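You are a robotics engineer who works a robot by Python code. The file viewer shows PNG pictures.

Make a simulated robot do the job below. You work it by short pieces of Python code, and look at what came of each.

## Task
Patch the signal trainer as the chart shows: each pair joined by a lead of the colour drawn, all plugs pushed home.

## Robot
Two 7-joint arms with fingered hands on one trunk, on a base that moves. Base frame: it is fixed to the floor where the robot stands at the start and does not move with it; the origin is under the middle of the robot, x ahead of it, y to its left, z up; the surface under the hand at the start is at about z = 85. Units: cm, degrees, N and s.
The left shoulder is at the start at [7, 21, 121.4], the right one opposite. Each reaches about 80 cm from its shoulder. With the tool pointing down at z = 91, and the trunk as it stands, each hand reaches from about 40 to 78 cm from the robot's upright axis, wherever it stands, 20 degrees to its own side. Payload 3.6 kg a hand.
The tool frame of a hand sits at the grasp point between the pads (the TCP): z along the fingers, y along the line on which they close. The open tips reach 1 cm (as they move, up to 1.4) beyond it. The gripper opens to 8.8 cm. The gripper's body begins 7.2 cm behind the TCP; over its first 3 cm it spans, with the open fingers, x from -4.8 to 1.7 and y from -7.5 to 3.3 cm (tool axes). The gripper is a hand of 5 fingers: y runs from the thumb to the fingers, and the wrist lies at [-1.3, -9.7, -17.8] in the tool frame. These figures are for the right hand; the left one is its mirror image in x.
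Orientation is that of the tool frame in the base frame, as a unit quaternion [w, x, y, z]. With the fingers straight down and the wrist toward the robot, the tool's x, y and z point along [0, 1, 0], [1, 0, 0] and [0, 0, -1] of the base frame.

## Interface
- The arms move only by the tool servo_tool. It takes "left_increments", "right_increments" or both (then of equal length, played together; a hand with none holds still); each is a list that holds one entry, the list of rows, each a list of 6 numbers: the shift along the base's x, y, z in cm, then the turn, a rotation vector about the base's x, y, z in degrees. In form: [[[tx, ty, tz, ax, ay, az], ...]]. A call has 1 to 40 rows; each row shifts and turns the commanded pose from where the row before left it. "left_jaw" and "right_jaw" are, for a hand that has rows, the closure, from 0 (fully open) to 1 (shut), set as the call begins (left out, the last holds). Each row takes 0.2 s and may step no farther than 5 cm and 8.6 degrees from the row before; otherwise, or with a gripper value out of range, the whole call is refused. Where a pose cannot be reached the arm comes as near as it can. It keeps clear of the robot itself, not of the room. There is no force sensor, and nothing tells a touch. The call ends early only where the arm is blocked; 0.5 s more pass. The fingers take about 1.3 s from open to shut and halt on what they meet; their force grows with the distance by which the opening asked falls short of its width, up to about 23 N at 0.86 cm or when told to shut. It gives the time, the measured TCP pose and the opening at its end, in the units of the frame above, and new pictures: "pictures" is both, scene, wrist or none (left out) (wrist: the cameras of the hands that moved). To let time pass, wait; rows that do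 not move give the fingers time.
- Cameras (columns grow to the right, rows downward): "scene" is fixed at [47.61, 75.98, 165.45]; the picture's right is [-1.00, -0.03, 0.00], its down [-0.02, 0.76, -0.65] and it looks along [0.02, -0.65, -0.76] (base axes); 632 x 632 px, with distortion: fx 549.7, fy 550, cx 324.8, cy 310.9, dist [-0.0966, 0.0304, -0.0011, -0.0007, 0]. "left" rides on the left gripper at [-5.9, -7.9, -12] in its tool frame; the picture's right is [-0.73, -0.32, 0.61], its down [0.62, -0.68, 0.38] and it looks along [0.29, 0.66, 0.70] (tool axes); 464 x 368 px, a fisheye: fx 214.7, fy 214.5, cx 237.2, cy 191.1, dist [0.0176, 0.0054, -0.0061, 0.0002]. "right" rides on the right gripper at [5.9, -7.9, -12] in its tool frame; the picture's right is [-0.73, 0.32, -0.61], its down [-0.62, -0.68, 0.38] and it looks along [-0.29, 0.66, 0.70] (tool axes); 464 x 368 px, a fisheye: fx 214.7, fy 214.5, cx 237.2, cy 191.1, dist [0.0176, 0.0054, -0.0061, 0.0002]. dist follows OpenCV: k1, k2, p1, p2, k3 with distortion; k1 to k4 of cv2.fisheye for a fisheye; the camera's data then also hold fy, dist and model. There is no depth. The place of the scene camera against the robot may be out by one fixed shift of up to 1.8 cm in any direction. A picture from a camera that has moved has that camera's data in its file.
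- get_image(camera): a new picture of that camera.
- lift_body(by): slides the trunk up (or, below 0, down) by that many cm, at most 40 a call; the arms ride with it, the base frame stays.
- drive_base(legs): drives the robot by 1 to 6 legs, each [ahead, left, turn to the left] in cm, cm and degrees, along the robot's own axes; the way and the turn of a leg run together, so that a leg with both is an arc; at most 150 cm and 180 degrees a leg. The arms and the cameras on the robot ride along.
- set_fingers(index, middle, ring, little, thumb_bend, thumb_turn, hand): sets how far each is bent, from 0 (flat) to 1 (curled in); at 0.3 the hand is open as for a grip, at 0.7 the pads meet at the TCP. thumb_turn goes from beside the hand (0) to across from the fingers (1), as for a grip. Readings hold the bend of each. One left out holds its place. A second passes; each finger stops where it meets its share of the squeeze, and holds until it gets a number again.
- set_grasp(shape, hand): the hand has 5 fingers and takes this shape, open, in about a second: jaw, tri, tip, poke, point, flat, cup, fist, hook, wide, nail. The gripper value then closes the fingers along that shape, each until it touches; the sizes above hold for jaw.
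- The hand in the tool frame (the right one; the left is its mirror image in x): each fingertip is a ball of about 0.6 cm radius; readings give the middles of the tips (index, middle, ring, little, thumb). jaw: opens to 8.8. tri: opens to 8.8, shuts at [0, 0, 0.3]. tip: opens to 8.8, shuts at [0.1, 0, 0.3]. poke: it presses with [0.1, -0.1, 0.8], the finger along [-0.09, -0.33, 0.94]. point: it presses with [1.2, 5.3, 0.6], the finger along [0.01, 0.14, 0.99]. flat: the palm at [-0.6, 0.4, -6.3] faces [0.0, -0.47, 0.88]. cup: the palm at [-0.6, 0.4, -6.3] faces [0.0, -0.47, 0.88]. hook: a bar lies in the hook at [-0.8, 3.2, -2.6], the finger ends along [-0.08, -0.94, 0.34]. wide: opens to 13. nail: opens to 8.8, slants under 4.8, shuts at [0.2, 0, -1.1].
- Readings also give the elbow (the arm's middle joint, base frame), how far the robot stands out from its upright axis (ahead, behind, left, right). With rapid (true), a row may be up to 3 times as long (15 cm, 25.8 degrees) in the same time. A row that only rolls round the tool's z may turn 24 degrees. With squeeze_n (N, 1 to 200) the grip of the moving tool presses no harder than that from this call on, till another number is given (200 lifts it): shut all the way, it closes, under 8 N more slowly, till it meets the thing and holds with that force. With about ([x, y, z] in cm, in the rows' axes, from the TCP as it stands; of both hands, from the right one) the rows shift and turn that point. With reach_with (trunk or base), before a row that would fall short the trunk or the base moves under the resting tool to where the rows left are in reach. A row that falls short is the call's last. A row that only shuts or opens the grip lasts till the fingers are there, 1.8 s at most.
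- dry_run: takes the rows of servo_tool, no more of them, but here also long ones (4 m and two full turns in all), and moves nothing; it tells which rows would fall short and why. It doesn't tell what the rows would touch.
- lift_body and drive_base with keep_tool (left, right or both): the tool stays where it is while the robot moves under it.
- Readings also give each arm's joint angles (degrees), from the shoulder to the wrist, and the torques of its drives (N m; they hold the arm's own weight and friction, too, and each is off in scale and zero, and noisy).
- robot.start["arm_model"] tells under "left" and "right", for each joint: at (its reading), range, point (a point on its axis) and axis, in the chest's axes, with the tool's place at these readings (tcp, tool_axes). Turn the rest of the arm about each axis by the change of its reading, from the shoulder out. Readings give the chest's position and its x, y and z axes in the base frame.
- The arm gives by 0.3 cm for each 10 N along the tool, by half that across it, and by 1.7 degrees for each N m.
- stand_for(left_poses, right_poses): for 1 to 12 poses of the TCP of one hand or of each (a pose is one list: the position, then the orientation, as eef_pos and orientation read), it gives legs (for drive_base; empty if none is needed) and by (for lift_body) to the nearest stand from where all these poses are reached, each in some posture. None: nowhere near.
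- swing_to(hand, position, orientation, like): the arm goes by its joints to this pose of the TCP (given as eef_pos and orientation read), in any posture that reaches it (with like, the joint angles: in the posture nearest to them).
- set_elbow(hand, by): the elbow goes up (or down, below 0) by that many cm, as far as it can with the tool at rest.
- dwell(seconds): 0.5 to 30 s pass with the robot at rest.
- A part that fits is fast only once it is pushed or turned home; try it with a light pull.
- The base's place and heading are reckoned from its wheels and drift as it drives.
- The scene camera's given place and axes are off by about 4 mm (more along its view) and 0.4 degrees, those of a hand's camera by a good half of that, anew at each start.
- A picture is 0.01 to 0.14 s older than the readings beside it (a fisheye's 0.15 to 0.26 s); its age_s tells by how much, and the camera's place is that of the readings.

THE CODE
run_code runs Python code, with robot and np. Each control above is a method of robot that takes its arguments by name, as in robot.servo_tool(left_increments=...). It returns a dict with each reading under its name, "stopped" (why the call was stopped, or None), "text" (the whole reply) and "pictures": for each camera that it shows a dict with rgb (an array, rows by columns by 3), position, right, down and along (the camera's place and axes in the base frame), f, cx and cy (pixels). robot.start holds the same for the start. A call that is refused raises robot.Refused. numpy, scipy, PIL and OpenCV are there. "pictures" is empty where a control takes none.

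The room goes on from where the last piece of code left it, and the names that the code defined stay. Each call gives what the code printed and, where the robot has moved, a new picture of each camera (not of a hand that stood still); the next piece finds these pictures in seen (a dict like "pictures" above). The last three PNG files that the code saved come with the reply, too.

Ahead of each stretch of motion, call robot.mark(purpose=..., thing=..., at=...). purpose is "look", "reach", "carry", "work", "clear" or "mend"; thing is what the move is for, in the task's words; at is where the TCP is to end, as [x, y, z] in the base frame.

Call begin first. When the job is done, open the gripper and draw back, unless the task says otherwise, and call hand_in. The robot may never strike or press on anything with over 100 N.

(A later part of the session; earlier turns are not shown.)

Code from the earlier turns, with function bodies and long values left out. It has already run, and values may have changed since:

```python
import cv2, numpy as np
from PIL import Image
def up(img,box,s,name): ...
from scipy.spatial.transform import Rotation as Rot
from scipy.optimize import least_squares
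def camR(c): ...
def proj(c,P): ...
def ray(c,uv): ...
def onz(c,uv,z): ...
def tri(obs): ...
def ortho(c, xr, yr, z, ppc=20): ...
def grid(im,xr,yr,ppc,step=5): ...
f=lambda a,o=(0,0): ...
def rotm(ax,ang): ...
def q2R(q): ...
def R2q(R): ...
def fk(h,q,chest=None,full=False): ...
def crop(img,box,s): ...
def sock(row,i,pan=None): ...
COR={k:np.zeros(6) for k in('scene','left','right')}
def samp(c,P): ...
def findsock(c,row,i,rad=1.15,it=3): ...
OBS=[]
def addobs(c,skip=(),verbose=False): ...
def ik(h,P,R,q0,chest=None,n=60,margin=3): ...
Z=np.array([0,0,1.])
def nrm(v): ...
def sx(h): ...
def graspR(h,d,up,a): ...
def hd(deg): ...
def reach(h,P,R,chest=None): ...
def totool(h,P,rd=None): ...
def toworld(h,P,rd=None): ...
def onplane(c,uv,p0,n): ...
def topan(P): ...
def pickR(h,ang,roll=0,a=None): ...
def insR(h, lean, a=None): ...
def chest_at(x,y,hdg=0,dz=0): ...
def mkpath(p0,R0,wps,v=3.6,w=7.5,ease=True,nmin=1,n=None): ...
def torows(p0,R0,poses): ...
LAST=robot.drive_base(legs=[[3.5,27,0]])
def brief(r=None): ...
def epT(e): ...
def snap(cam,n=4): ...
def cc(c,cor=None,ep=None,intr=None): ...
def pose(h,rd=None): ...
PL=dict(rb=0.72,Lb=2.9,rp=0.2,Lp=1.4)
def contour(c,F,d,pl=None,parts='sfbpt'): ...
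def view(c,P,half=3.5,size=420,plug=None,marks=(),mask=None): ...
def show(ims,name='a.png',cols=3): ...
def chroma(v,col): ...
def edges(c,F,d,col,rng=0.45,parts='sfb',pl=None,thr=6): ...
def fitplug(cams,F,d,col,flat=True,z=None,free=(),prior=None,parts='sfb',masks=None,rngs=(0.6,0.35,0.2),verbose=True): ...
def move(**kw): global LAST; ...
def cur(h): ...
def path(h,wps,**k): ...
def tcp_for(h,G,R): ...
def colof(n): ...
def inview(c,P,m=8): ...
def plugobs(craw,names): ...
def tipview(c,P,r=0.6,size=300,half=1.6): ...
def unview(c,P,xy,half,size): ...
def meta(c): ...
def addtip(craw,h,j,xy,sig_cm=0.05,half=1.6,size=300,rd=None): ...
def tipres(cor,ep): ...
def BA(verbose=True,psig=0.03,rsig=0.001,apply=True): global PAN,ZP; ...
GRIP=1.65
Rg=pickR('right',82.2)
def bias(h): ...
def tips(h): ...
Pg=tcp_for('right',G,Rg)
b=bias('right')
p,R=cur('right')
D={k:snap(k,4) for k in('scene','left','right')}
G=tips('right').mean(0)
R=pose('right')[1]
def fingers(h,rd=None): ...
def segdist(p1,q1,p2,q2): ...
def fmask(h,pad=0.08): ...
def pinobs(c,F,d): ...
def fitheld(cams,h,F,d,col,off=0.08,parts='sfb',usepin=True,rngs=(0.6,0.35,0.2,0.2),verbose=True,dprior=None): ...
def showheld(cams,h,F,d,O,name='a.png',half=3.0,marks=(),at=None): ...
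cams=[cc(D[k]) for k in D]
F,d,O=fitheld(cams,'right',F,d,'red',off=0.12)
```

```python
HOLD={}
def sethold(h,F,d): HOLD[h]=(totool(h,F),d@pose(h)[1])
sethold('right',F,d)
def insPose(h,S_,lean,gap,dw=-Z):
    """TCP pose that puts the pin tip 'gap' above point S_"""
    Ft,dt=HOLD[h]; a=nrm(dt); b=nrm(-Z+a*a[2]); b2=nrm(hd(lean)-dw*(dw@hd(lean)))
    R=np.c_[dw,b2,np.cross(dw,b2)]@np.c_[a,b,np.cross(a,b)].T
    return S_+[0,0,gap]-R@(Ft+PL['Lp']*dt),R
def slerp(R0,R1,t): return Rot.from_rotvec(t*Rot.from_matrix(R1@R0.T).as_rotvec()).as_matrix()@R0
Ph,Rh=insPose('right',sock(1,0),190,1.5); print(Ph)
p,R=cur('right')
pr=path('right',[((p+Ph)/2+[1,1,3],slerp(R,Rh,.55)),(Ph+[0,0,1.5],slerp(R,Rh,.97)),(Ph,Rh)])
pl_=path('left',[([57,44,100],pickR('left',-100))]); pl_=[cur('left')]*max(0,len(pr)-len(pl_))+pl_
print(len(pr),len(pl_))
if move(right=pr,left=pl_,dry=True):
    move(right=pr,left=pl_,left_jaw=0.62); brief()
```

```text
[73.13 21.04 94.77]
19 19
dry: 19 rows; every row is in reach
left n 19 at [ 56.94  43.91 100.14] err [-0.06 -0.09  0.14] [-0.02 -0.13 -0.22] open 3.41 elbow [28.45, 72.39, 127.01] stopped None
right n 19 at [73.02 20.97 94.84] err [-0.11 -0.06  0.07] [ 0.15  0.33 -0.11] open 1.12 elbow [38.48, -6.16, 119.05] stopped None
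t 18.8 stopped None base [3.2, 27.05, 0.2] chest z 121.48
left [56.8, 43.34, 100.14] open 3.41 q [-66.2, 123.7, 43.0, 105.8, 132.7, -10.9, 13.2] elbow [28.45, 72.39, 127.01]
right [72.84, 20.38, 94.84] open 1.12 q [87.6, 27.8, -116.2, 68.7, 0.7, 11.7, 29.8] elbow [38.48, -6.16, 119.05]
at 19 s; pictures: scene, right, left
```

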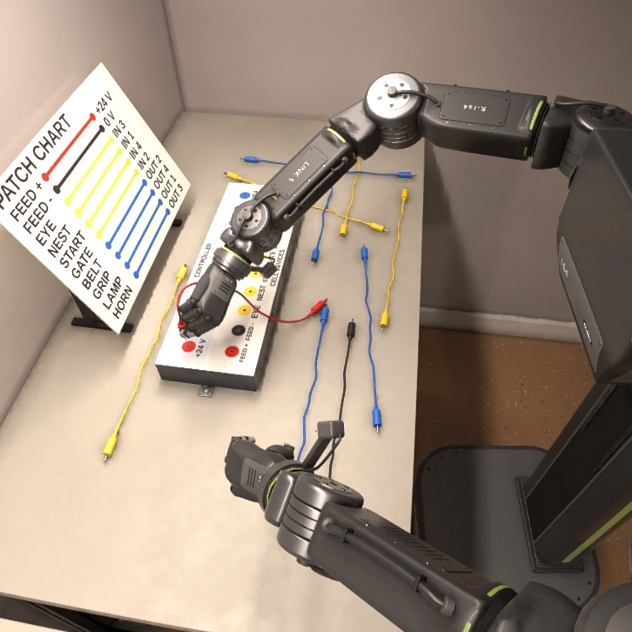

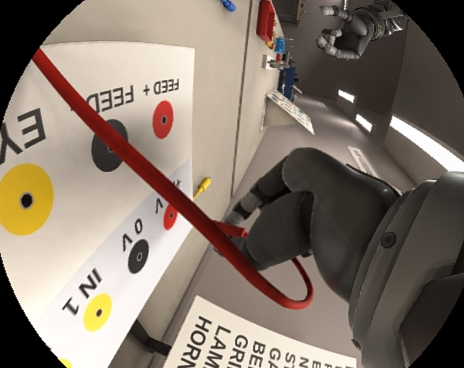

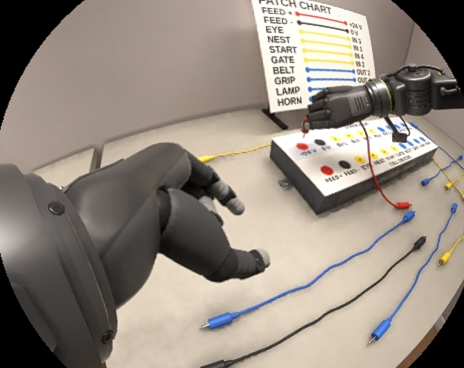

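```python
D={k:snap(k,4) for k in('scene','left','right')}
for k in('left','right'):
    o=addobs(D[k],verbose=True)
cams=[cc(D[k]) for k in D]
Ft,dt=HOLD['right'];F=toworld('right',Ft);d=pose('right')[1]@dt
F,d,O=fitheld(cams[:2],'right',F,d,'red',off=0.12,dprior=(d,0.1))
show([view(c,F-[0,0,1],4,plug=(F,d),marks=[sock(1,0)]) for c in cams])
```

```text
left 0 0 [326.98 170.84] 0.024 1.19 47 [ 0.   -0.13  0.  ]
left 0 1 [344.59 165.4 ] 0.015 1.17 46 [-0.04 -0.08  0.  ]
left 0 2 [359.95 160.71] 0.015 1.13 30 [-0.1  -0.08  0.  ]
left 0 5 [394.01 149.51] 0.008 1.11 28 [-0.1  -0.17  0.  ]
left 0 6 [402.54 146.7 ] 0.014 1.1 30 [-0.11 -0.2   0.  ]
left 0 8 [416.38 141.9 ] 0.02 1.13 43 [-0.05 -0.28  0.  ]
left 0 9 [422.03 139.8 ] 0.019 1.13 36 [ 0.02 -0.35  0.  ]
left 1 1 [319.84 143.3 ] 0.02 1.16 40 [-0.11 -0.05  0.  ]
left 1 2 [335.32 139.76] 0.014 1.14 35 [-0.07 -0.1   0.  ]
left 1 3 [348.83 136.82] 0.009 1.14 36 [-0.04 -0.09  0.  ]
left 1 4 [360.77 134.21] 0.016 1.15 29 [ 0.   -0.13  0.  ]
left 1 6 [380.84 130.21] 0.031 1.13 41 [-0.01 -0.2   0.  ]
right 0 1 [110.67 147.13] 0.008 1.2 33 [-0.06 -0.16  0.  ]
right 0 2 [ 25.69 201.27] 0.005 1.17 32 [-0.07 -0.08  0.  ]
right 1 0 [170.19 214.84] 0.007 1.17 27 [-0.36 -0.23  0.  ]
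right 1 1 [138.44 256.2 ] 0.007 1.2 42 [-0.29 -0.11  0.  ]
right 1 2 [ 97.93 312.56] 0.004 1.18 47 [-0.23 -0.05  0.  ]
F [73.88 20.43 93.13] d [0.134, -0.102, -0.986] n [26, 15] med [0.14, 0.08] pin [[0.4, 0.1], [-0.1, -0.1]] tip [np.float64(1.13), np.float64(1.49)] sd [0.2  0.29 0.25] [2.8  1.71] off [[0.02, 0.0, -0.0], [-0.02, -0.01, 0.0]]
  in tool [ 0.83 -0.75  1.65] [0.694, -0.175, 0.699] a=44.3
at 20 s; pictures: a.png
```

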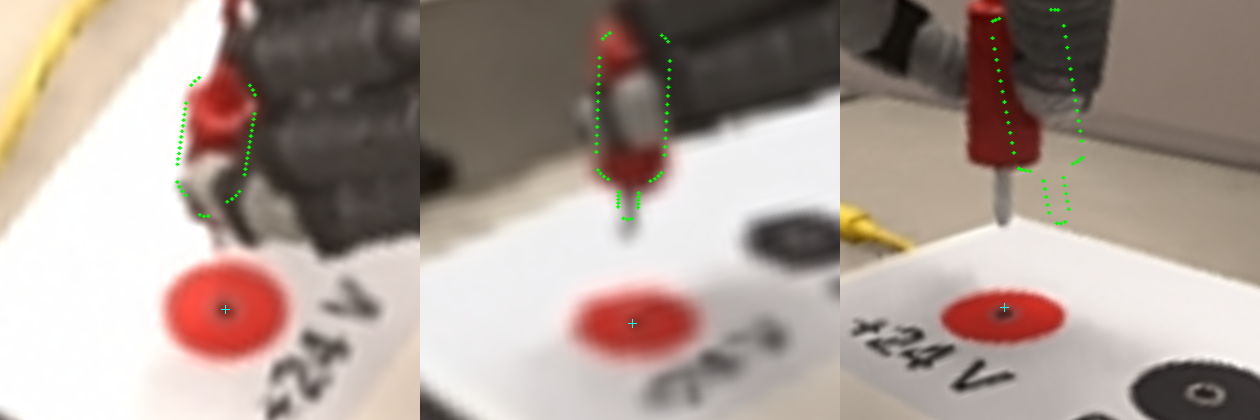

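```python
def addobs(c,skip=(),verbose=False,nmin=32):
    d=cc(c);o=[]
    for row in(0,1):
        for i in range(10):
            if (row,i) in skip or (row,i) in DONE: continue
            f_=findsock(d,row,i)
            if f_ is None: continue
            if verbose: print(c['name'],row,i,f_[0],round(f_[1],3),round(f_[2],2),f_[3],f_[4]-sock(row,i))
            if f_[1]<0.035 and f_[3]>=nmin and 1.08<f_[2]<1.24:o.append((row,i,f_[0]))
    return dict(cam=meta(c),o=o)
DONE=set()
for k in('left','right'): o=addobs(D[k]);print(k,[(a,b) for a,b,_ in o['o']]);OBS.append(o)
BA(psig=0.04,rsig=0.0015)
D['left']['own']=OBS[-2]['per'];D['right']['own']=OBS[-1]['per']
cams=[cc(D[k]) for k in('left','right')]
Ft,dt=HOLD['right'];F=toworld('right',Ft);d=pose('right')[1]@dt
F,d,O=fitheld(cams,'right',F,d,'red',off=0.05,dprior=(d,0.1))
print('tip - socket',F+PL['Lp']*d-sock(1,0))
showheld(cams,'right',F,d,O,marks=[sock(1,0)],at=F-[0,0,1],half=3.5)
Image.fromarray(np.hstack([D['left']['rgb'],D['right']['rgb']])).save('b.png')
```

```text
left [(0, 0), (0, 1), (0, 8), (0, 9), (1, 1), (1, 2), (1, 3), (1, 6)]
right [(0, 1), (0, 2), (1, 1), (1, 2)]
pan [67.19  0.89 90.1 ] -6.279 [4.605, 7.612] sd [0.06 0.06 0.05] zplug 85.87 +- 0.06
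scene [-0.97  0.2   0.24] [-0.24  0.12 -0.05] sd [0.16 0.1  0.15]
left [0.07 0.13 0.33] [-0.26 -0.11 -0.12] sd [0.05 0.05 0.08]
right [ 0.14 -0.03 -0.29] [-0.09  0.02 -0.11] sd [0.04 0.04 0.06]
ep [[0.16, 0.64, 0.07]]
rms [0.5, 0.5, 0.7, 0.5, 0.8, 1.5, 0.4, 1.0, 1.2, 4.1] tips [[-1.5, -0.7], [-0.2, -0.6], [0.8, -0.4], [-0.2, -0.1]]
per [0.   0.02 0.07 0.02 0.09 0.13 0.02 0.1  0.02 0.03] [0.   0.06 0.03 0.08 0.08 0.15 0.06 0.01 0.12 0.09]
F [73.37 21.14 93.31] d [-0.01, 0.03, -0.999] n [15, 20] med [0.08, 0.15] pin [[-0.0, 0.0], [0.1, 0.1]] tip [np.float64(1.33), np.float64(1.43)] sd [0.06 0.05 0.05] [0.85 0.95] off [[0.01, -0.0, 0.02], [-0.01, 0.0, -0.02]]
  in tool [ 0.95 -0.02  1.26] [0.789, -0.027, 0.613] a=37.8
tip - socket [0.11 0.11 1.91]
at 20 s; pictures: a.png, b.png
```

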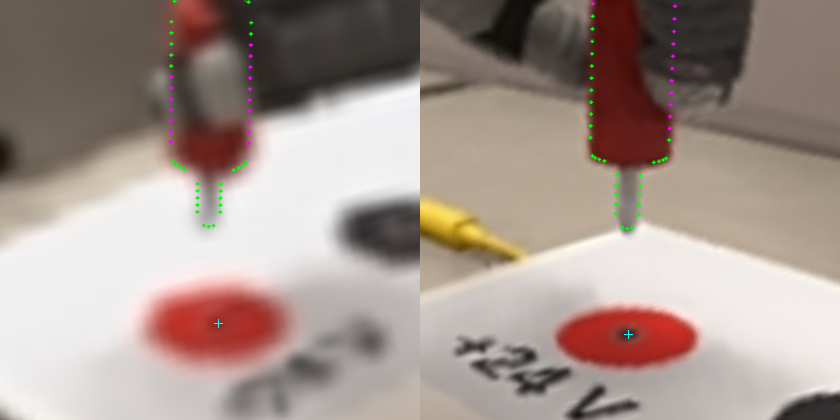

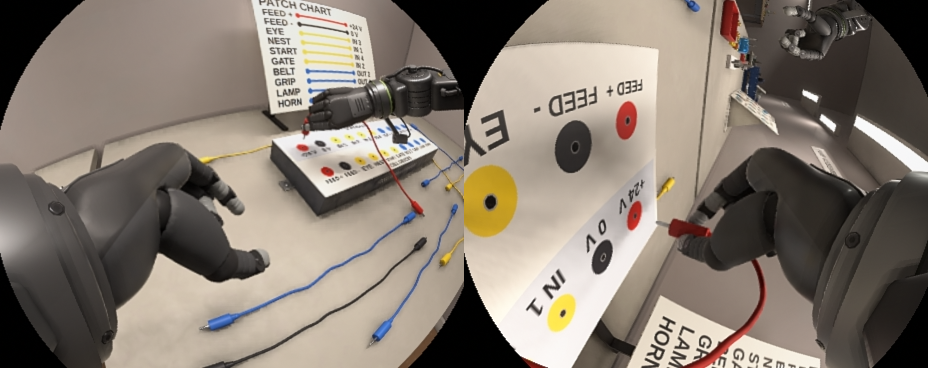

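```python
for h in('left','right'):
    p=np.array(LAST[h+'_eef_pos']);R=q2R(LAST[h+'_orientation']);c=D[h]
    print(h,R.T@(c['position']-p),(camR(c)@R).round(3).tolist())
    c=seen[h] if h in seen else None
    if c is not None: print('  seen',R.T@(c['position']-p))
r2=robot.dwell(seconds=0.5); 
for h in('left','right'):
    print(LAST[h+'_eef_pos'],r2[h+'_eef_pos'],LAST[h+'_orientation'],r2[h+'_orientation'],LAST[h+'_fingertips'][::4],r2[h+'_fingertips'][::4])
    p=np.array(r2[h+'_eef_pos']);R=q2R(r2[h+'_orientation']);c=snap(h,1)
    print(h,R.T@(c['position']-p),c['position'],D[h]['position'])
LAST=r2
```

```text
left [ -5.93  -7.92 -12.11] [[-0.727, -0.323, 0.606], [0.623, -0.681, 0.385], [0.288, 0.657, 0.696]]
  seen [ -5.97  -7.93 -12.11]
right [  5.75  -7.9  -11.97] [[-0.726, 0.322, -0.608], [-0.624, -0.68, 0.385], [-0.289, 0.659, 0.694]]
  seen [  5.77  -7.92 -11.98]
[56.8, 43.34, 100.14] [56.83, 43.38, 100.12] [0.22, 0.722, 0.602, -0.262] [0.22, 0.721, 0.603, -0.261] [[-0.01, 2.33, 0.28], [0.01, -2.28, 0.21]] [[-0.01, 2.33, 0.28], [0.01, -2.28, 0.21]]
left [ -5.94  -7.94 -12.12] [ 49.55  47.95 113.21] [ 49.56  47.95 113.21]
[72.84, 20.38, 94.84] [72.86, 20.4, 94.84] [0.434, -0.045, 0.898, 0.054] [0.434, -0.045, 0.898, 0.054] [[0.07, 0.92, 0.36], [0.05, -1.16, 0.25]] [[0.07, 0.92, 0.36], [0.08, -1.12, 0.17]]
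right [  5.76  -7.92 -11.98] [61.02 10.73 97.26] [61.02 10.73 97.26]
at 20 s; pictures: scene
```

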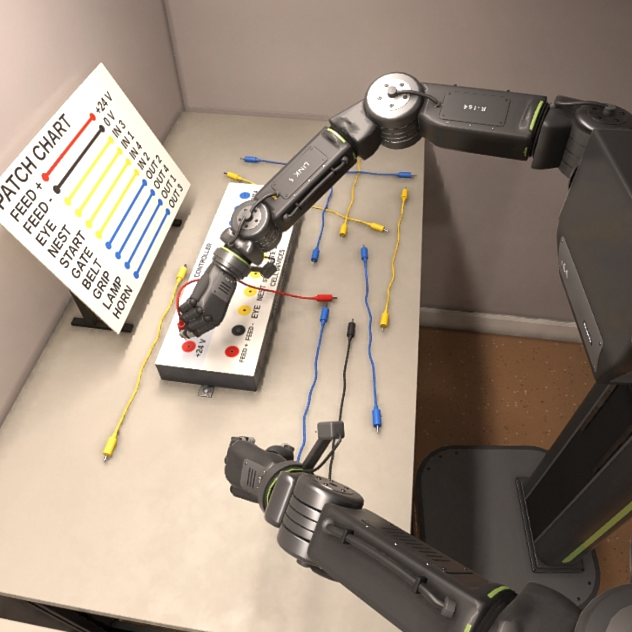

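```python
def findsock(c,row,i,rad=1.15,it=3,srch=1.2):
    p=sock(row,i); ch=2 if 2<=i<=5 else (0 if i>=6 else 1)
    ang=np.linspace(0,2*np.pi,48,endpoint=False); dirs=np.c_[np.cos(ang),np.sin(ang),0*ang]
    if not inview(c,p,6): return None
    g=np.arange(-2.8,2.81,0.1);X,Y=np.meshgrid(g,g)
    im=samp(c,np.stack([p[0]+X,p[1]+Y,0*X+p[2]],-1))[...,ch]
    k=np.arange(-1.5,1.51,0.1);KX,KY=np.meshgrid(k,k);KR=np.hypot(KX,KY);inn=(KR<rad)&(KR>.5);out=(KR>=rad)&(KR<1.5)
    K=(-1.0*inn/inn.sum()+out/out.sum()).astype(np.float32)
    s=cv2.filter2D(im,-1,K,borderType=cv2.BORDER_REPLICATE); s[np.hypot(X,Y)>srch]=-1e9
    j=np.unravel_index(s.argmax(),s.shape); p=p+[X[j],Y[j],0]
    if s.max()<12: return None
    M=np.c_[dirs[:,:2],np.ones(48),np.cos(2*ang),np.sin(2*ang)]
    for t in range(it):
        pp=np.linalg.norm(proj(c,p+dirs*(rad+.05))-proj(c,p+dirs*(rad-.05)),axis=1)/.1
        hw=np.clip(2.0/pp,0.15,0.42); u=np.linspace(-1,1,29); rr=rad+hw[:,None]*u
        v=samp(c,p+dirs[:,None,:]*rr[...,None])[...,ch]
        lo=v[:,:2].mean(1);hi=v[:,-2:].mean(1);L=np.median(lo);H=np.median(hi)
        if H-L<22: return None
        ok=(np.abs(lo-L)<.3*(H-L))&(np.abs(hi-H)<.35*(H-L))
        w=np.clip((v-lo[:,None])/np.maximum(hi-lo,1)[:,None],-.1,1.1)
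        ok&=(np.diff(w,axis=1).clip(max=0).sum(1)>-.3)
        e=rr[:,-1]-(w.sum(1)-.5*w[:,0]-.5*w[:,-1])*(rr[:,1]-rr[:,0])
        if ok.sum()<22: return None
        for q in range(3):
            x=np.linalg.lstsq(np.vstack([M[ok],np.eye(5)[2:]*1.0]),np.r_[e[ok],rad,0,0],rcond=None)[0]; res=e-M@x
            ok=ok&(np.abs(res)<max(2.5*res[ok].std(),0.025))
        p=p+[x[0],x[1],0]
    return proj(c,p)[0],res[ok].std(),x[2],ok.sum(),p
def localise(craw,tgt=None,verbose=True,psig=0.12,rsig=0.003):
    craw['own']=np.zeros(6); o=addobs(craw,nmin=28)['o']
    if not o:
        if verbose:print(craw['name'],'no sockets')
        return cc(craw)
    P=np.array([sock(a,b) for a,b,_ in o]);U=np.array([u for _,_,u in o]);c0=cc(craw)
    sg=np.hypot(0.1,0.015*c0['f']/np.linalg.norm(P-c0['position'],axis=1))
    if tgt is not None: sg=sg*(0.3+np.linalg.norm(P-sock(*tgt),axis=1)/7)
    k=5 if craw['name']=='scene' else 1
    fn=lambda x:np.r_[((proj(cc(craw,COR[craw['name']]+x),P)-U)/sg[:,None]).ravel(),x[:3]/psig/k,x[3:]/rsig]
    x=least_squares(fn,np.zeros(6),loss='soft_l1',f_scale=2).x; craw['own']=x; c=cc(craw)
    if verbose:
        e=proj(c,P)-U; print(craw['name'],len(o),'sockets; own',x[:3],np.degrees(x[3:]),'rms %.2f'%np.sqrt((e**2).mean()),'target',[e[j].round(2) for j,(a,b,_) in enumerate(o) if (a,b)==tgt])
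    return c
MOUNT={h:(np.array([sx(h)*5.85,-7.92,-12.03]),None) for h in('left','right')}
for h in MOUNT:
    u,_,vt=np.linalg.svd(np.array([[-0.7265*1,0.323*sx(h),-0.6065*sx(h)],[-0.6235*sx(h),-0.680,0.385],[-0.288*sx(h),0.658,0.696]])); MOUNT[h]=(MOUNT[h][0],u@vt)
def campose(craw):
    """tool pose implied by the (locally corrected) camera"""
    h=craw['name']; c=cc(craw,np.zeros(6)+craw.get('own',0)); R=camR(c).T@MOUNT[h][1]; return c['position']-R@MOUNT[h][0],R
HC={}
def measure(h,tgt,col,use=('left','right'),F0=None,d0=None,half=3.0,dsig=0.08,name='a.png',**k):
    global D
    D={n:snap(n,5) for n in use}; cams=[localise(D[n],tgt) for n in use]
    p,R=campose(D[h]); 
    if F0 is None: Ft,dt=HC[h]; F0=p+R@Ft; d0=R@dt
    F,d,O=fitheld(cams,h,F0,d0,col,off=[0.03 if n==h else 0.05 for n in use],dprior=(d0,dsig),**k)
    HC[h]=((F-p)@R,d@R); sethold(h,F,d); S_=sock(*tgt); T=F+PL['Lp']*d
    print('  cam-tool',HC[h][0],HC[h][1].round(3).tolist(),'| TIP-SOCKET',T-S_,'face height %.2f'%(F-S_)[2],'tilt',np.degrees(d[:2]))
    showheld(cams,h,F,d,O,name,half,marks=[S_],at=(F+S_)/2+[0,0,.5])
    return F,d
PL['Lp']=1.35
F,d=measure('right',(1,0),'red',F0=F,d0=d)
def align(h,F,d,tgt,gap,gain=1.0,rot=True):
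    """commanded pose that moves the pin tip to 'gap' over the socket, plug upright"""
    T=F+PL['Lp']*d; pm=pose(h)[0]; p,R=cur(h)
    ax=np.cross(d,-Z); dR=Rot.from_rotvec(ax*gain if rot else 0*ax).as_matrix()
    return p+(sock(*tgt)+[0,0,gap]-(pm+dR@(T-pm))),dR@R
move(right=path('right',[align('right',F,d,(1,0),0.35,0.7)],v=1.0))
F,d=measure('right',(1,0),'red',name='b.png')
```

```text
left 15 sockets; own [ 0.02 -0.02  0.1 ] [ 0.01 -0.09  0.04] rms 0.12 target [array([ 0.01, -0.  ])]
right 6 sockets; own [ 0.01  0.01 -0.01] [-0.19  0.08  0.01] rms 0.12 target [array([0.  , 0.03])]
F [73.36 21.11 93.31] d [-0.012, 0.03, -0.999] n [17, 20] med [0.05, 0.12] pin [[-0.0, 0.1], [-0.0, 0.1]] tip [np.float64(1.33), np.float64(1.43)] sd [0.05 0.04 0.04] [0.82 0.92] off [[0.0, 0.0, 0.0], [-0.0, -0.0, -0.0]]
  in tool [ 0.98 -0.07  1.24] [0.791, -0.027, 0.612] a=37.7
  cam-tool [ 1.14 -0.05  1.21] [0.793, -0.029, 0.609] | TIP-SOCKET [0.1  0.08 1.86] face height 3.21 tilt [-0.7   1.71]
right n 4 at [72.86 21.06 93.36] err [-0.15  0.04  0.09] [ 0.06  0.12 -0.03] open 1.16 elbow [38.66, -5.95, 118.0] stopped None
left 13 sockets; own [-0.   -0.01  0.1 ] [-0.02 -0.04  0.01] rms 0.12 target [array([0.01, 0.01])]
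right 6 sockets; own [ 0.17 -0.01  0.11] [-0.23  0.14  0.35] rms 0.22 target [array([0.  , 0.04])]
F [73.23 21.01 92.  ] d [0.002, 0.013, -1.0] n [12, 17] med [0.13, 0.18] pin [[-0.1, -0.0], [0.1, 0.1]] tip [np.float64(1.34), np.float64(1.4)] sd [0.05 0.04 0.04] [0.93 1.02] off [[0.01, -0.01, 0.03], [-0.0, 0.0, -0.01]]
  in tool [ 0.85 -0.14  1.12] [0.789, -0.022, 0.614] a=37.9
  cam-tool [ 1.14 -0.06  1.2 ] [0.79, -0.028, 0.613] | TIP-SOCKET [-0.01 -0.04  0.55] face height 1.90 tilt [0.13 0.72]
at 21 s; pictures: scene, right, a.png, b.png
```

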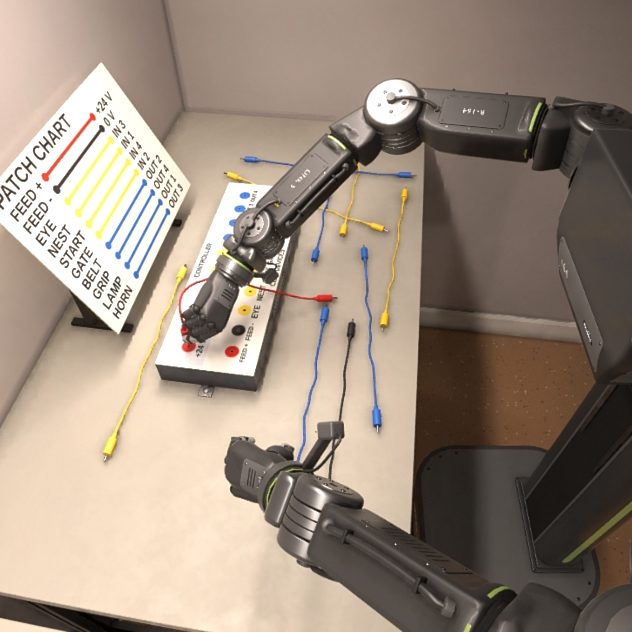

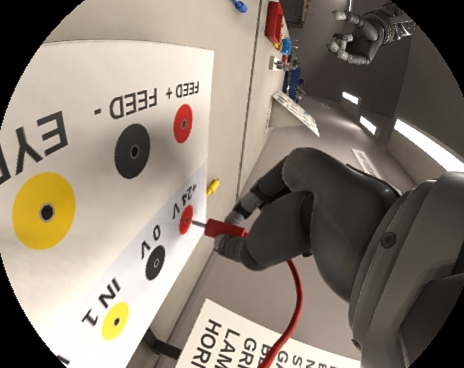

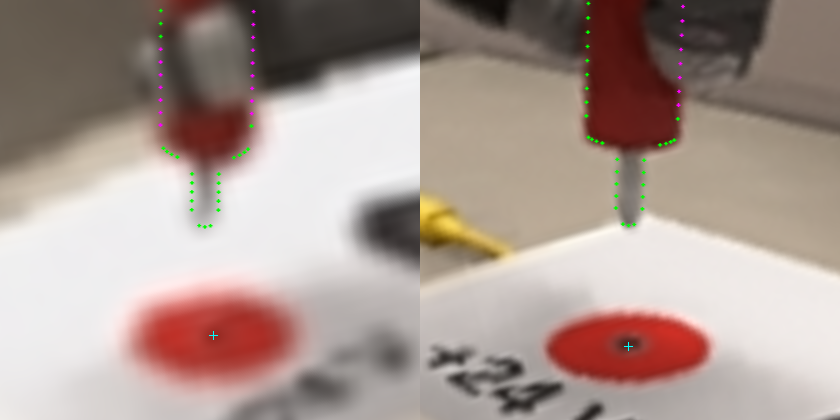

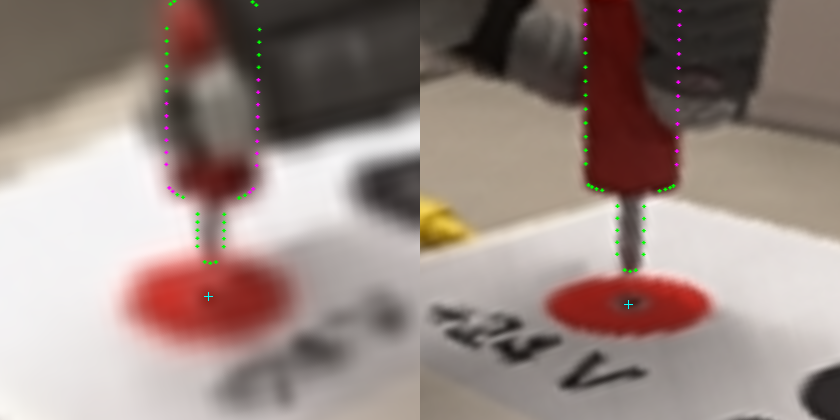

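```python
robot.mark(purpose="work",thing="push red plug home in +24 V",at=(cur('right')[0]-[0,0,2]).tolist())
print(LAST['right_joint torques'])
move(right=path('right',[align('right',F,d,(1,0),-0.7,rot=False)],v=0.5))
print(LAST['right_joint torques'],LAST['right_fingertips'][::4])
F,d=measure('right',(1,0),'red',usepin=False)
```

```text
[11.79, 0.65, 4.53, -0.15, 0.12, -0.11, 0.02]
right n 4 at [72.88 21.14 92.35] err [-0.14  0.07  0.33] [ 0.07 -0.04 -0.03] open 1.0 elbow [38.37, -5.99, 117.22] stopped None
[10.28, 0.98, 3.02, 0.34, 0.09, -0.05, -0.01] [[0.07, 0.92, 0.36], [0.01, -0.93, 0.2]]
left 7 sockets; own [-0.03 -0.    0.02] [-0.01 -0.08  0.03] rms 0.08 target []
right 6 sockets; own [ 0.04 -0.03  0.07] [-0.2   0.05  0.03] rms 0.16 target [array([-0.01,  0.03])]
F [73.33 21.11 90.84] d [0.025, -0.002, -1.0] n [8, 19] med [0.07, 0.11] pin [] tip [None, None] sd [0.11 0.09 0.04] [2.32 2.64] off [[-0.0, 0.0, -0.0], [0.0, -0.0, 0.0]]
  in tool [ 0.92 -0.14  1.27] [0.777, -0.039, 0.628] a=38.9
  cam-tool [ 1.02 -0.02  1.18] [0.779, -0.042, 0.625] | TIP-SOCKET [ 0.12  0.03 -0.61] face height 0.74 tilt [ 1.43 -0.1 ]
at 23 s; pictures: scene, right, a.png
```

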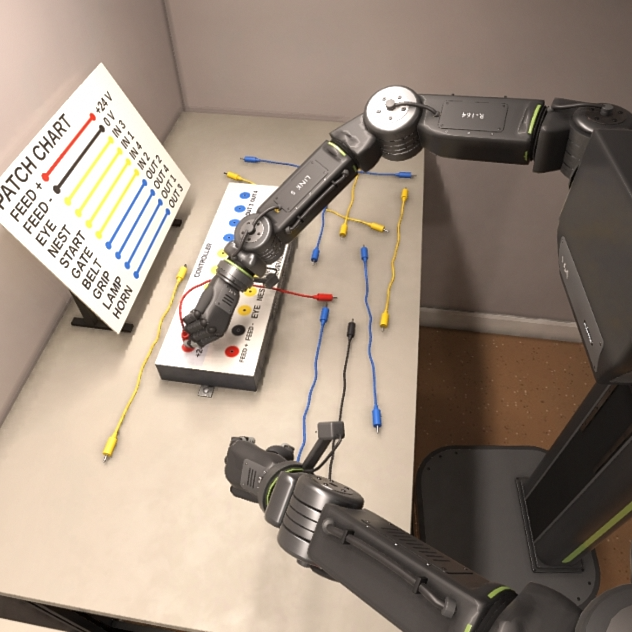

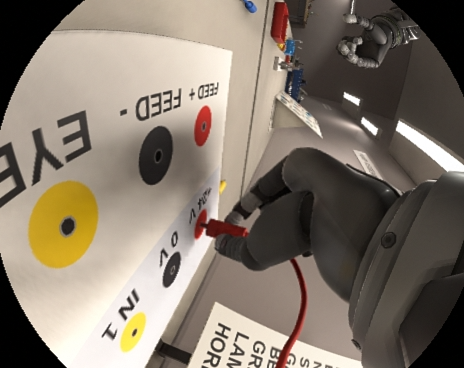

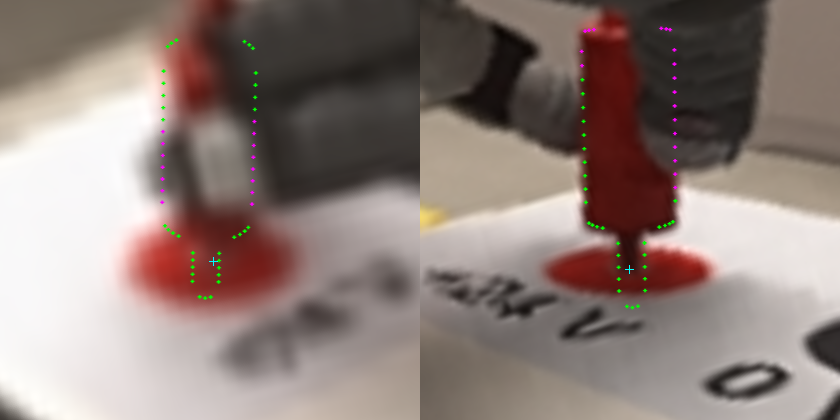

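```python
p,R=cur('right')
move(right=path('right',[(p-[0,0,1.05],R)],v=0.5))
print(LAST['right_joint torques'],LAST['right_fingertips'][::4])
F,d=measure('right',(1,0),'red',usepin=False)
```

```text
right n 4 at [72.96 21.13 91.61] err [-0.06  0.06  0.64] [ 0.33 -0.12 -0.04] open 0.9 elbow [38.47, -5.44, 116.15] stopped None
[6.37, 1.51, 0.59, 0.38, -0.16, -0.19, 0.0] [[0.07, 0.92, 0.36], [-0.14, -0.9, 0.08]]
left 7 sockets; own [-0.01 -0.    0.01] [-0.01 -0.03  0.01] rms 0.11 target []
right 4 sockets; own [ 0.18 -0.07  0.01] [ 0.01  0.13 -0.02] rms 0.16 target []
F [73.26 21.09 89.91] d [0.078, 0.012, -0.997] n [12, 20] med [0.23, 0.33] pin [] tip [None, None] sd [0.07 0.06 0.05] [1.99 2.16] off [[-0.0, 0.01, -0.01], [0.0, -0.0, 0.0]]
  in tool [ 1.17 -0.14  1.26] [0.744, -0.036, 0.667] a=41.9
  cam-tool [ 1.27 -0.1   1.37] [0.745, -0.034, 0.666] | TIP-SOCKET [ 0.12  0.03 -1.53] face height -0.19 tilt [4.45 0.7 ]
at 24 s; pictures: scene, right, a.png
```

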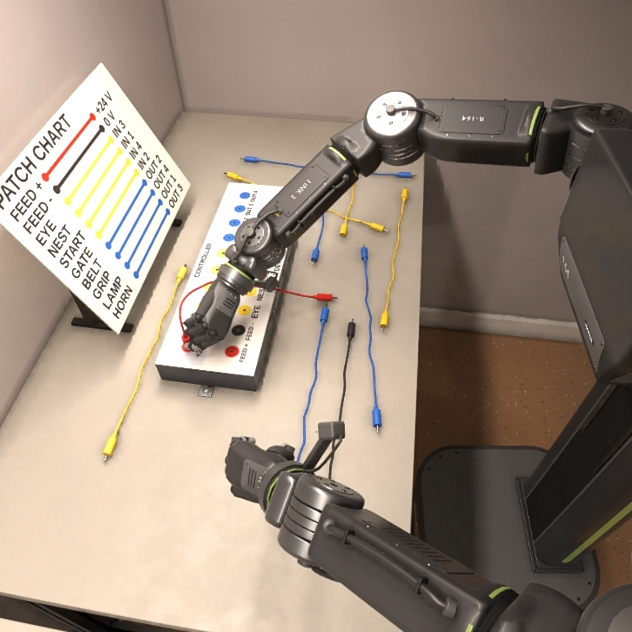

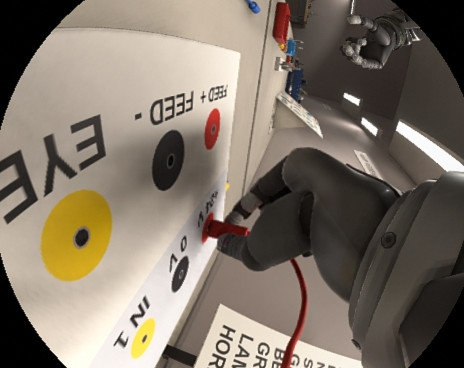

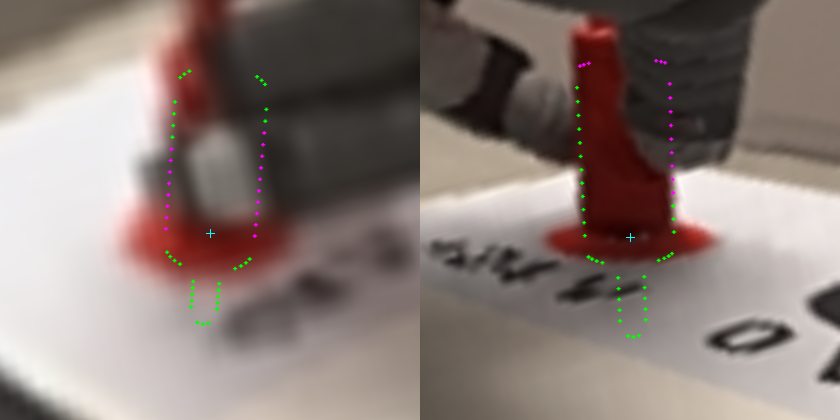

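```python
def seat(craw,tgt,col,verbose=True,loc=True):
    """height of the plug's face over the panel, from the top rim; returns estimates and a picture"""
    c=localise(craw,tgt,verbose=False) if loc else cc(craw); S_=sock(*tgt)
    u=c['position']-S_;u[2]=0;u=nrm(u);w=np.cross(Z,u); above=c['position'][2]>S_[2]+PL['Lb']
    hs=np.arange(-0.5,1.5,0.02); out=[]
    # lateral centre of the top from the two side edges is not assumed: scan a band
    for lat in(-0.52,-0.44,0.44,0.52):
        q=np.sqrt(PL['rb']**2-lat**2)*(-1 if above else 1)
        P=S_+lat*w+q*u+(PL['Lb']+hs)[:,None]*Z
        v=chroma(samp(c,P[None])[0],col); g=v[:-6]-v[6:]; j=g.argmax(); out.append((lat,round(hs[j+3],2),int(g[j])))
    im=view(c,S_+[0,0,1.7],2.4,480); C_=c['position'];Pc=S_+[0,0,1.7];a=nrm(Pc-C_);r_=nrm(np.cross(a,Z));dn=np.cross(a,r_);Dd=np.linalg.norm(Pc-C_)
    for z in(0,PL['Lb']):
        for t in np.radians(np.arange(0,360,12)):
            n=np.cos(t)*u+np.sin(t)*w
            if z==0 and np.cos(t)<-.05: continue
            q=S_+z*Z+PL['rb']*n-C_;q=q*Dd/(q@a); cv2.circle(im,(int((q@r_*100+239.5)*16),int((q@dn*100+239.5)*16)),14,(0,255,0),-1,cv2.LINE_AA,4)
    if verbose:print('seat',craw['name'],[(a,float(b),c_) for a,b,c_ in out])
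    return out,im
show([seat(D[k],(1,0),'red')[1] for k in('right','left')])
```

```text
seat right [(-0.52, 0.4, 43), (-0.44, 0.42, 44), (0.44, 0.3, 0), (0.52, 0.28, 0)]
seat left [(-0.52, 0.4, 9), (-0.44, 0.16, 10), (0.44, 1.08, 5), (0.52, 1.14, 4)]
at 24 s; pictures: a.png
```

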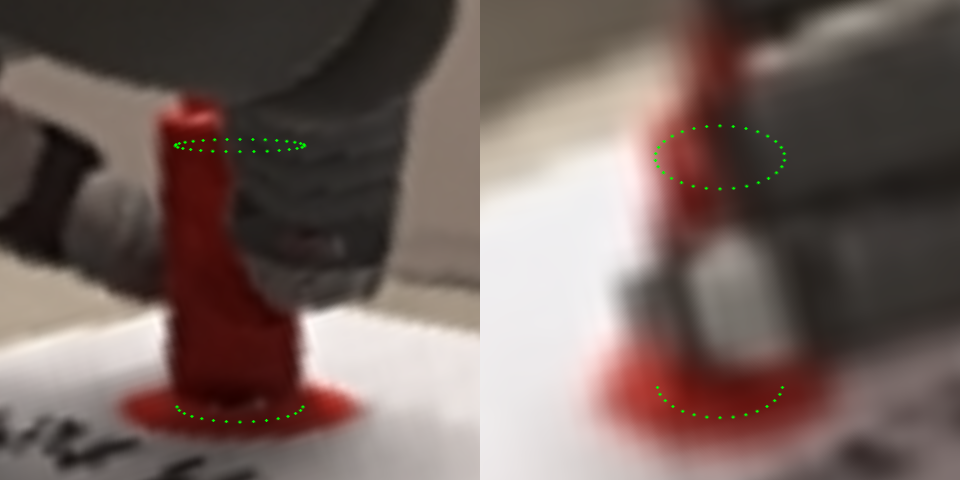

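```python
p,R=cur('right')
move(right=path('right',[(p+[0,-0.1,-0.5],R)],v=0.3))
print(LAST['right_joint torques'],LAST['right_fingertips'][::4])
D={k:snap(k,5) for k in('right','left')}
show([seat(D[k],(1,0),'red')[1] for k in('right','left')])
```

```text
right n 4 at [72.84 21.03 91.32] err [-0.18  0.06  0.85] [ 0.29 -0.28 -0.19] open 0.91 elbow [38.36, -5.27, 115.94] stopped None
[3.42, 0.11, -1.01, 0.28, -0.2, 0.06, 0.1] [[0.12, 0.97, 0.21], [-0.17, -0.92, 0.05]]
seat right [(-0.52, 0.18, 52), (-0.44, 0.18, 48), (0.44, 0.06, 1), (0.52, 0.08, 0)]
seat left [(-0.52, 0.04, 7), (-0.44, 0.9, 6), (0.44, 0.68, 2), (0.52, 0.56, 1)]
at 25 s; pictures: scene, a.png
```

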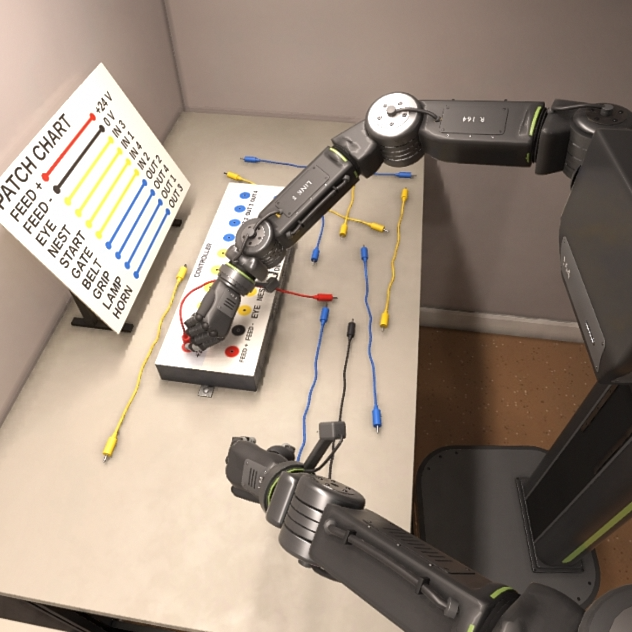

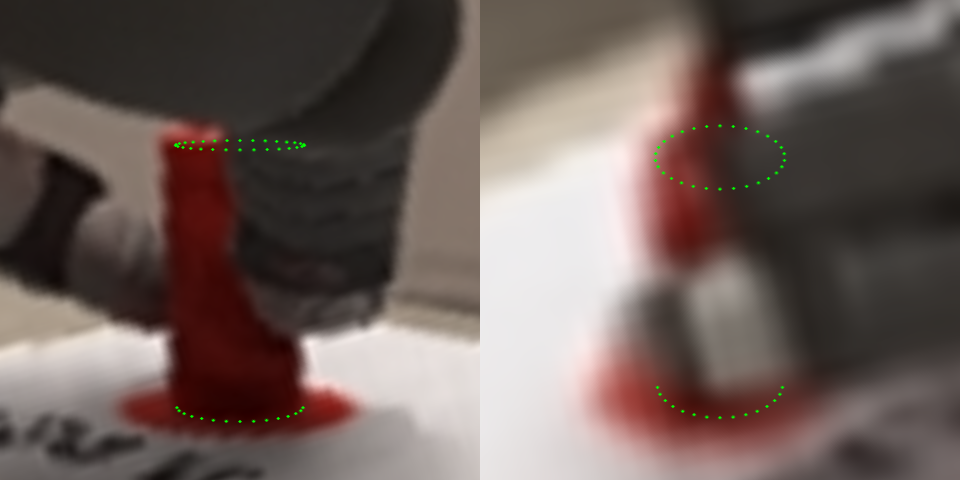

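```python
p,R=cur('right')
move(right=path('right',[(p+[0,0,-0.3],R)],v=0.3))
print(LAST['right_joint torques'],LAST['right_fingertips'][::4])
D={k:snap(k,5) for k in('right','left')}
show([seat(D[k],(1,0),'red')[1] for k in('right','left')])
```

```text
right n 3 at [72.71 21.17 91.08] err [-0.31  0.2   0.91] [ 0.39 -0.27 -0.14] open 0.9 elbow [38.23, -4.96, 115.63] stopped None
[4.15, 1.0, -0.21, 0.35, -0.24, -0.09, 0.05] [[0.01, 0.93, 0.34], [-0.47, -0.91, 0.15]]
seat right [(-0.52, -0.02, 36), (-0.44, -0.02, 37), (0.44, 1.32, 0), (0.52, -0.14, 0)]
seat left [(-0.52, 0.22, 9), (-0.44, 0.22, 8), (0.44, 0.44, 4), (0.52, 0.54, 2)]
at 26 s; pictures: scene, right, a.png
```

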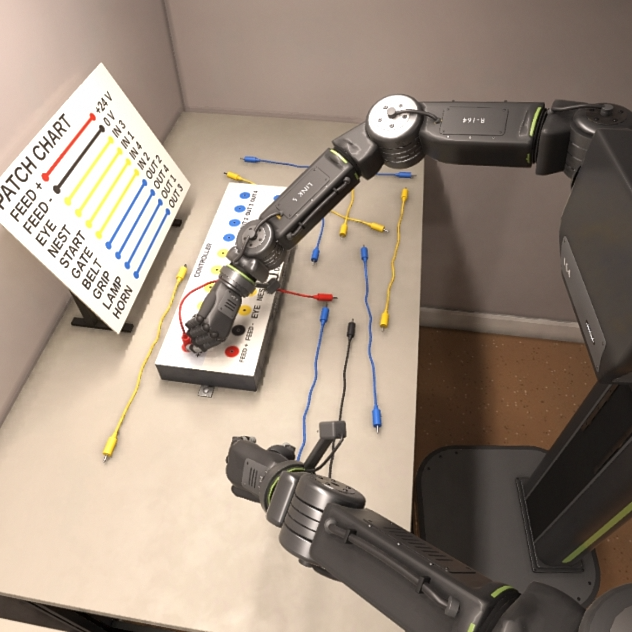

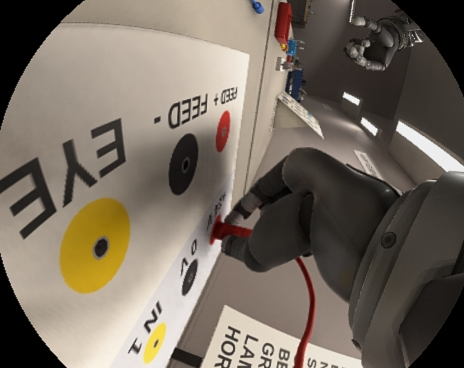

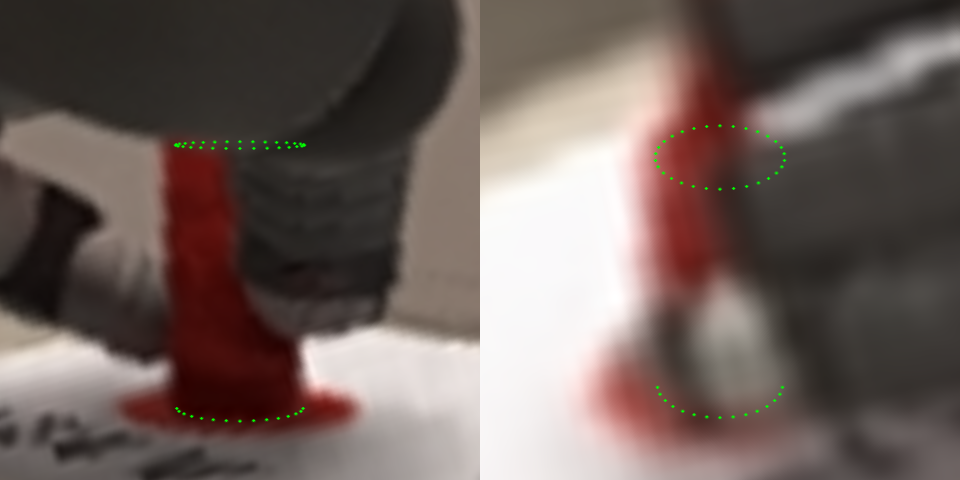

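```python
p,R=cur('right')
robot.mark(purpose="work",thing="light pull on red plug",at=(p+[0,0,1.1]).tolist())
move(right=path('right',[(p+[0,0,1.1],R)],v=0.6))
print(LAST['right_joint torques'],LAST['right_fingertips'][::4])
D={k:snap(k,5) for k in('right','left')}
show([seat(D[k],(1,0),'red')[1] for k in('right','left')])
```

```text
right n 4 at [72.66 20.97 91.35] err [-0.36  0.    0.08] [0.1  0.27 0.12] open 0.85 elbow [38.43, -5.64, 116.38] stopped None
[15.43, 1.05, 5.93, -1.61, 0.16, -0.73, -0.16] [[0.17, 0.74, 0.24], [0.16, -0.54, -0.05]]
seat right [(-0.52, 0.1, 1), (-0.44, 0.82, 0), (0.44, 0.38, 0), (0.52, 0.36, 0)]
seat left [(-0.52, 1.18, 7), (-0.44, 1.12, 9), (0.44, 0.44, 3), (0.52, 0.52, 3)]
at 28 s; pictures: scene, a.png
```

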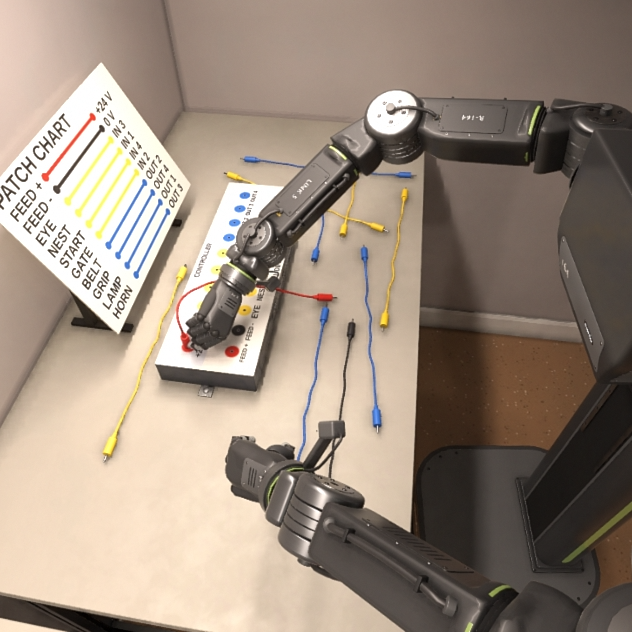

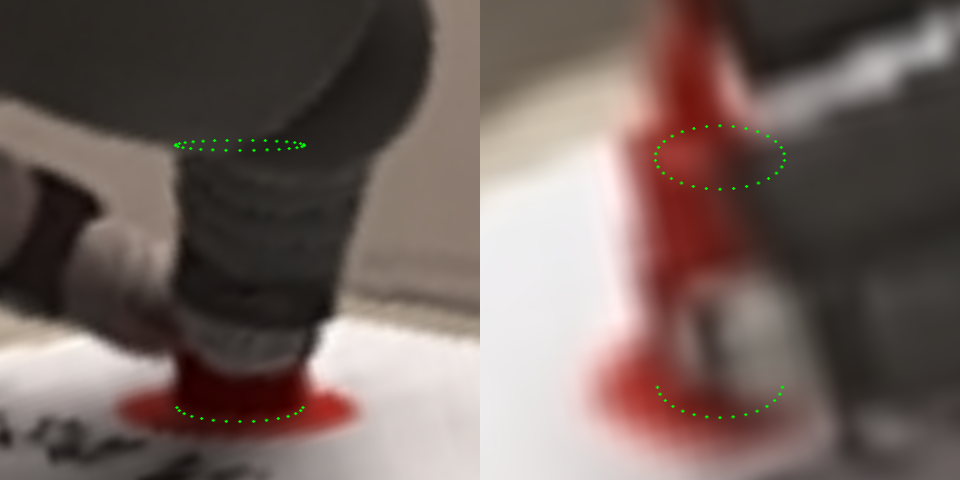

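```python
robot.mark(purpose="clear",thing="red plug in +24 V",at=[66,17,102])
p,R=cur('right')
move(right=[(p,R)],right_jaw=0.62)
print(LAST['right_joint torques'],LAST['right_fingertips'][::4])
D={k:snap(k,5) for k in('right','left','scene')}
show([seat(D[k],(1,0),'red')[1] for k in('right','left','scene')])
```

```text
right n 1 at [72.82 21.03 91.56] err [-0.2   0.06  0.29] [-0.06  0.36  0.18] open 3.47 elbow [38.54, -5.48, 116.33] stopped None
[11.72, 0.06, 4.41, -0.08, 0.16, 0.01, 0.09] [[-0.05, 2.29, 0.33], [0.01, -2.31, 0.3]]
seat right [(-0.52, 0.24, 43), (-0.44, 0.24, 47), (0.44, 0.18, 54), (0.52, 0.2, 52)]
seat left [(-0.52, 0.64, 5), (-0.44, 0.62, 6), (0.44, 0.88, 0), (0.52, 0.6, 0)]
seat scene [(-0.52, 0.4, 29), (-0.44, 0.32, 21), (0.44, -0.38, 2), (0.52, -0.3, 0)]
at 29 s; pictures: scene, right, a.png
```

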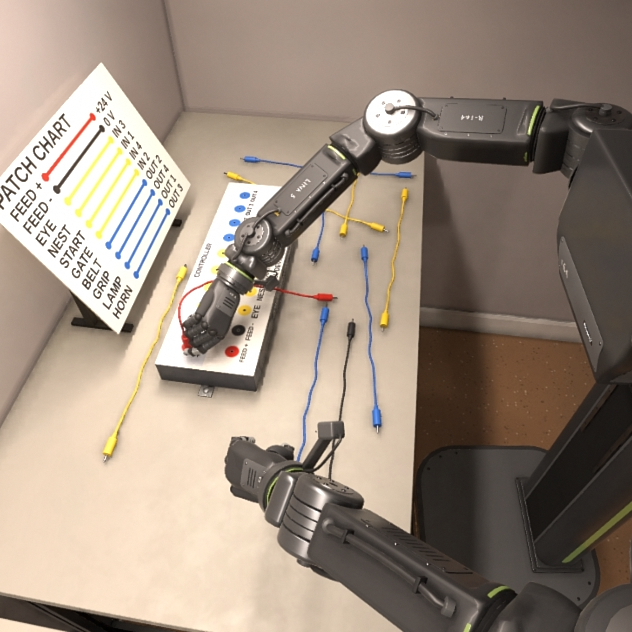

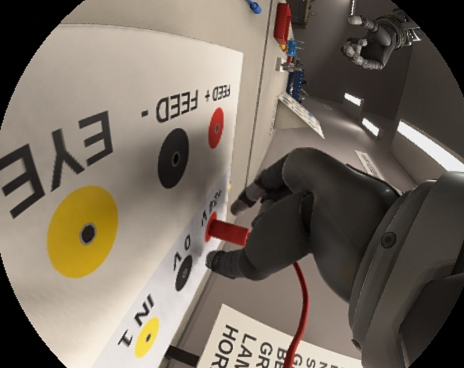

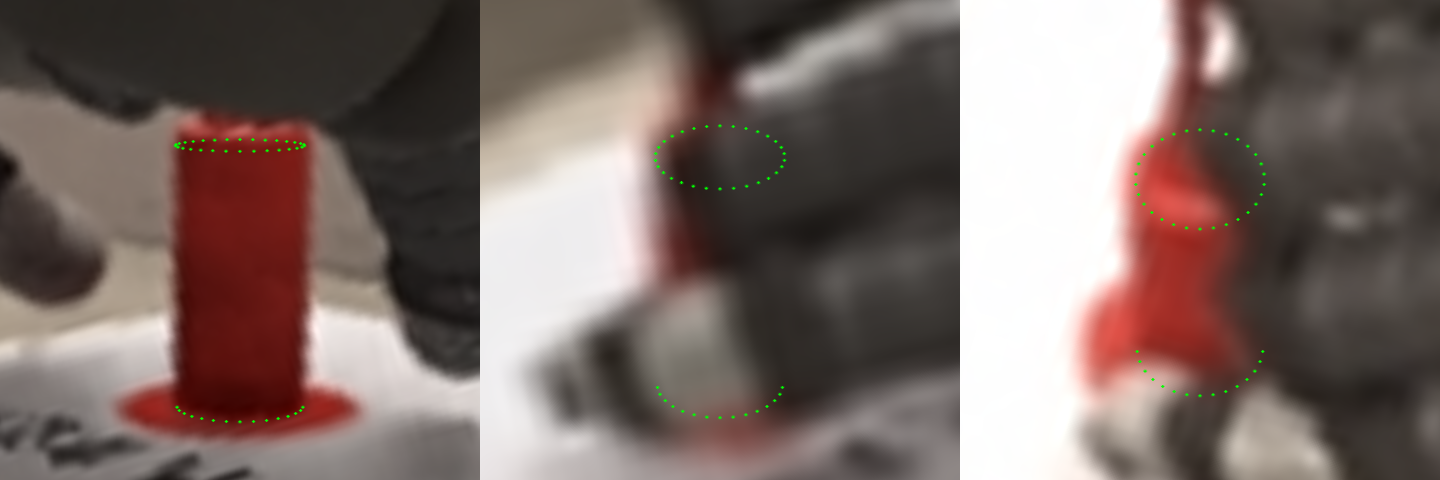

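```python
c0=snap('right',24); c=localise(c0,(1,0))
S_=sock(1,0)
im=view(c,S_+[0,0,.2],1.4,560); im2=np.clip(im.astype(float)**0.6*12,0,255).astype(np.uint8)
u=c['position']-S_;u[2]=0;u=nrm(u);w=np.cross(Z,u)
hs=np.arange(-0.3,0.4,0.04)
for lat in(-.3,0,.3):
    P=S_+lat*w+np.sqrt(.65**2-lat**2)*u+hs[:,None]*Z
    print(lat,samp(c,P[None])[0][:,0].round(0))
print(hs)
hs=np.arange(2.5,3.1,0.04)
for lat in(-.55,.55):
    P=S_+lat*w+hs[:,None]*Z
    print(lat,chroma(samp(c,P[None])[0],'red').round(0))
print(hs, c['position']-S_)
show([im,im2])
```

```text
right 4 sockets; own [0.03 0.01 0.02] [-0.02  0.08 -0.01] rms 0.12 target []
-0.3 [140. 145. 138. 123. 111. 111. 109. 106.  96.  85.  73.  70.  69.  70.  71.  73.  75.  78.]
0 [141. 144. 145. 134. 120. 114. 117. 108.  94.  79.  70.  64.  66.  67.  68.  70.  73.  78.]
0.3 [154. 155. 151. 143. 134. 128. 124. 112.  95.  82.  76.  73.  74.  76.  79.  80.  82.  86.]
[-0.3  -0.26 -0.22 -0.18 -0.14 -0.1  -0.06 -0.02  0.02  0.06  0.1   0.14  0.18  0.22  0.26  0.3   0.34  0.38]
-0.55 [68. 68. 68. 70. 73. 77. 79. 79. 73. 64. 51. 38. 26. 17. 11.  8.]
0.55 [ 99. 100. 102. 103. 106. 105. 101.  91.  75.  57.  38.  23.  14.   8.   6.   5.]
[2.5  2.54 2.58 2.62 2.66 2.7  2.74 2.78 2.82 2.86 2.9  2.94 2.98 3.02 3.06 3.1 ] [-12.44  -9.95   4.09]
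at 29 s; pictures: a.png
```

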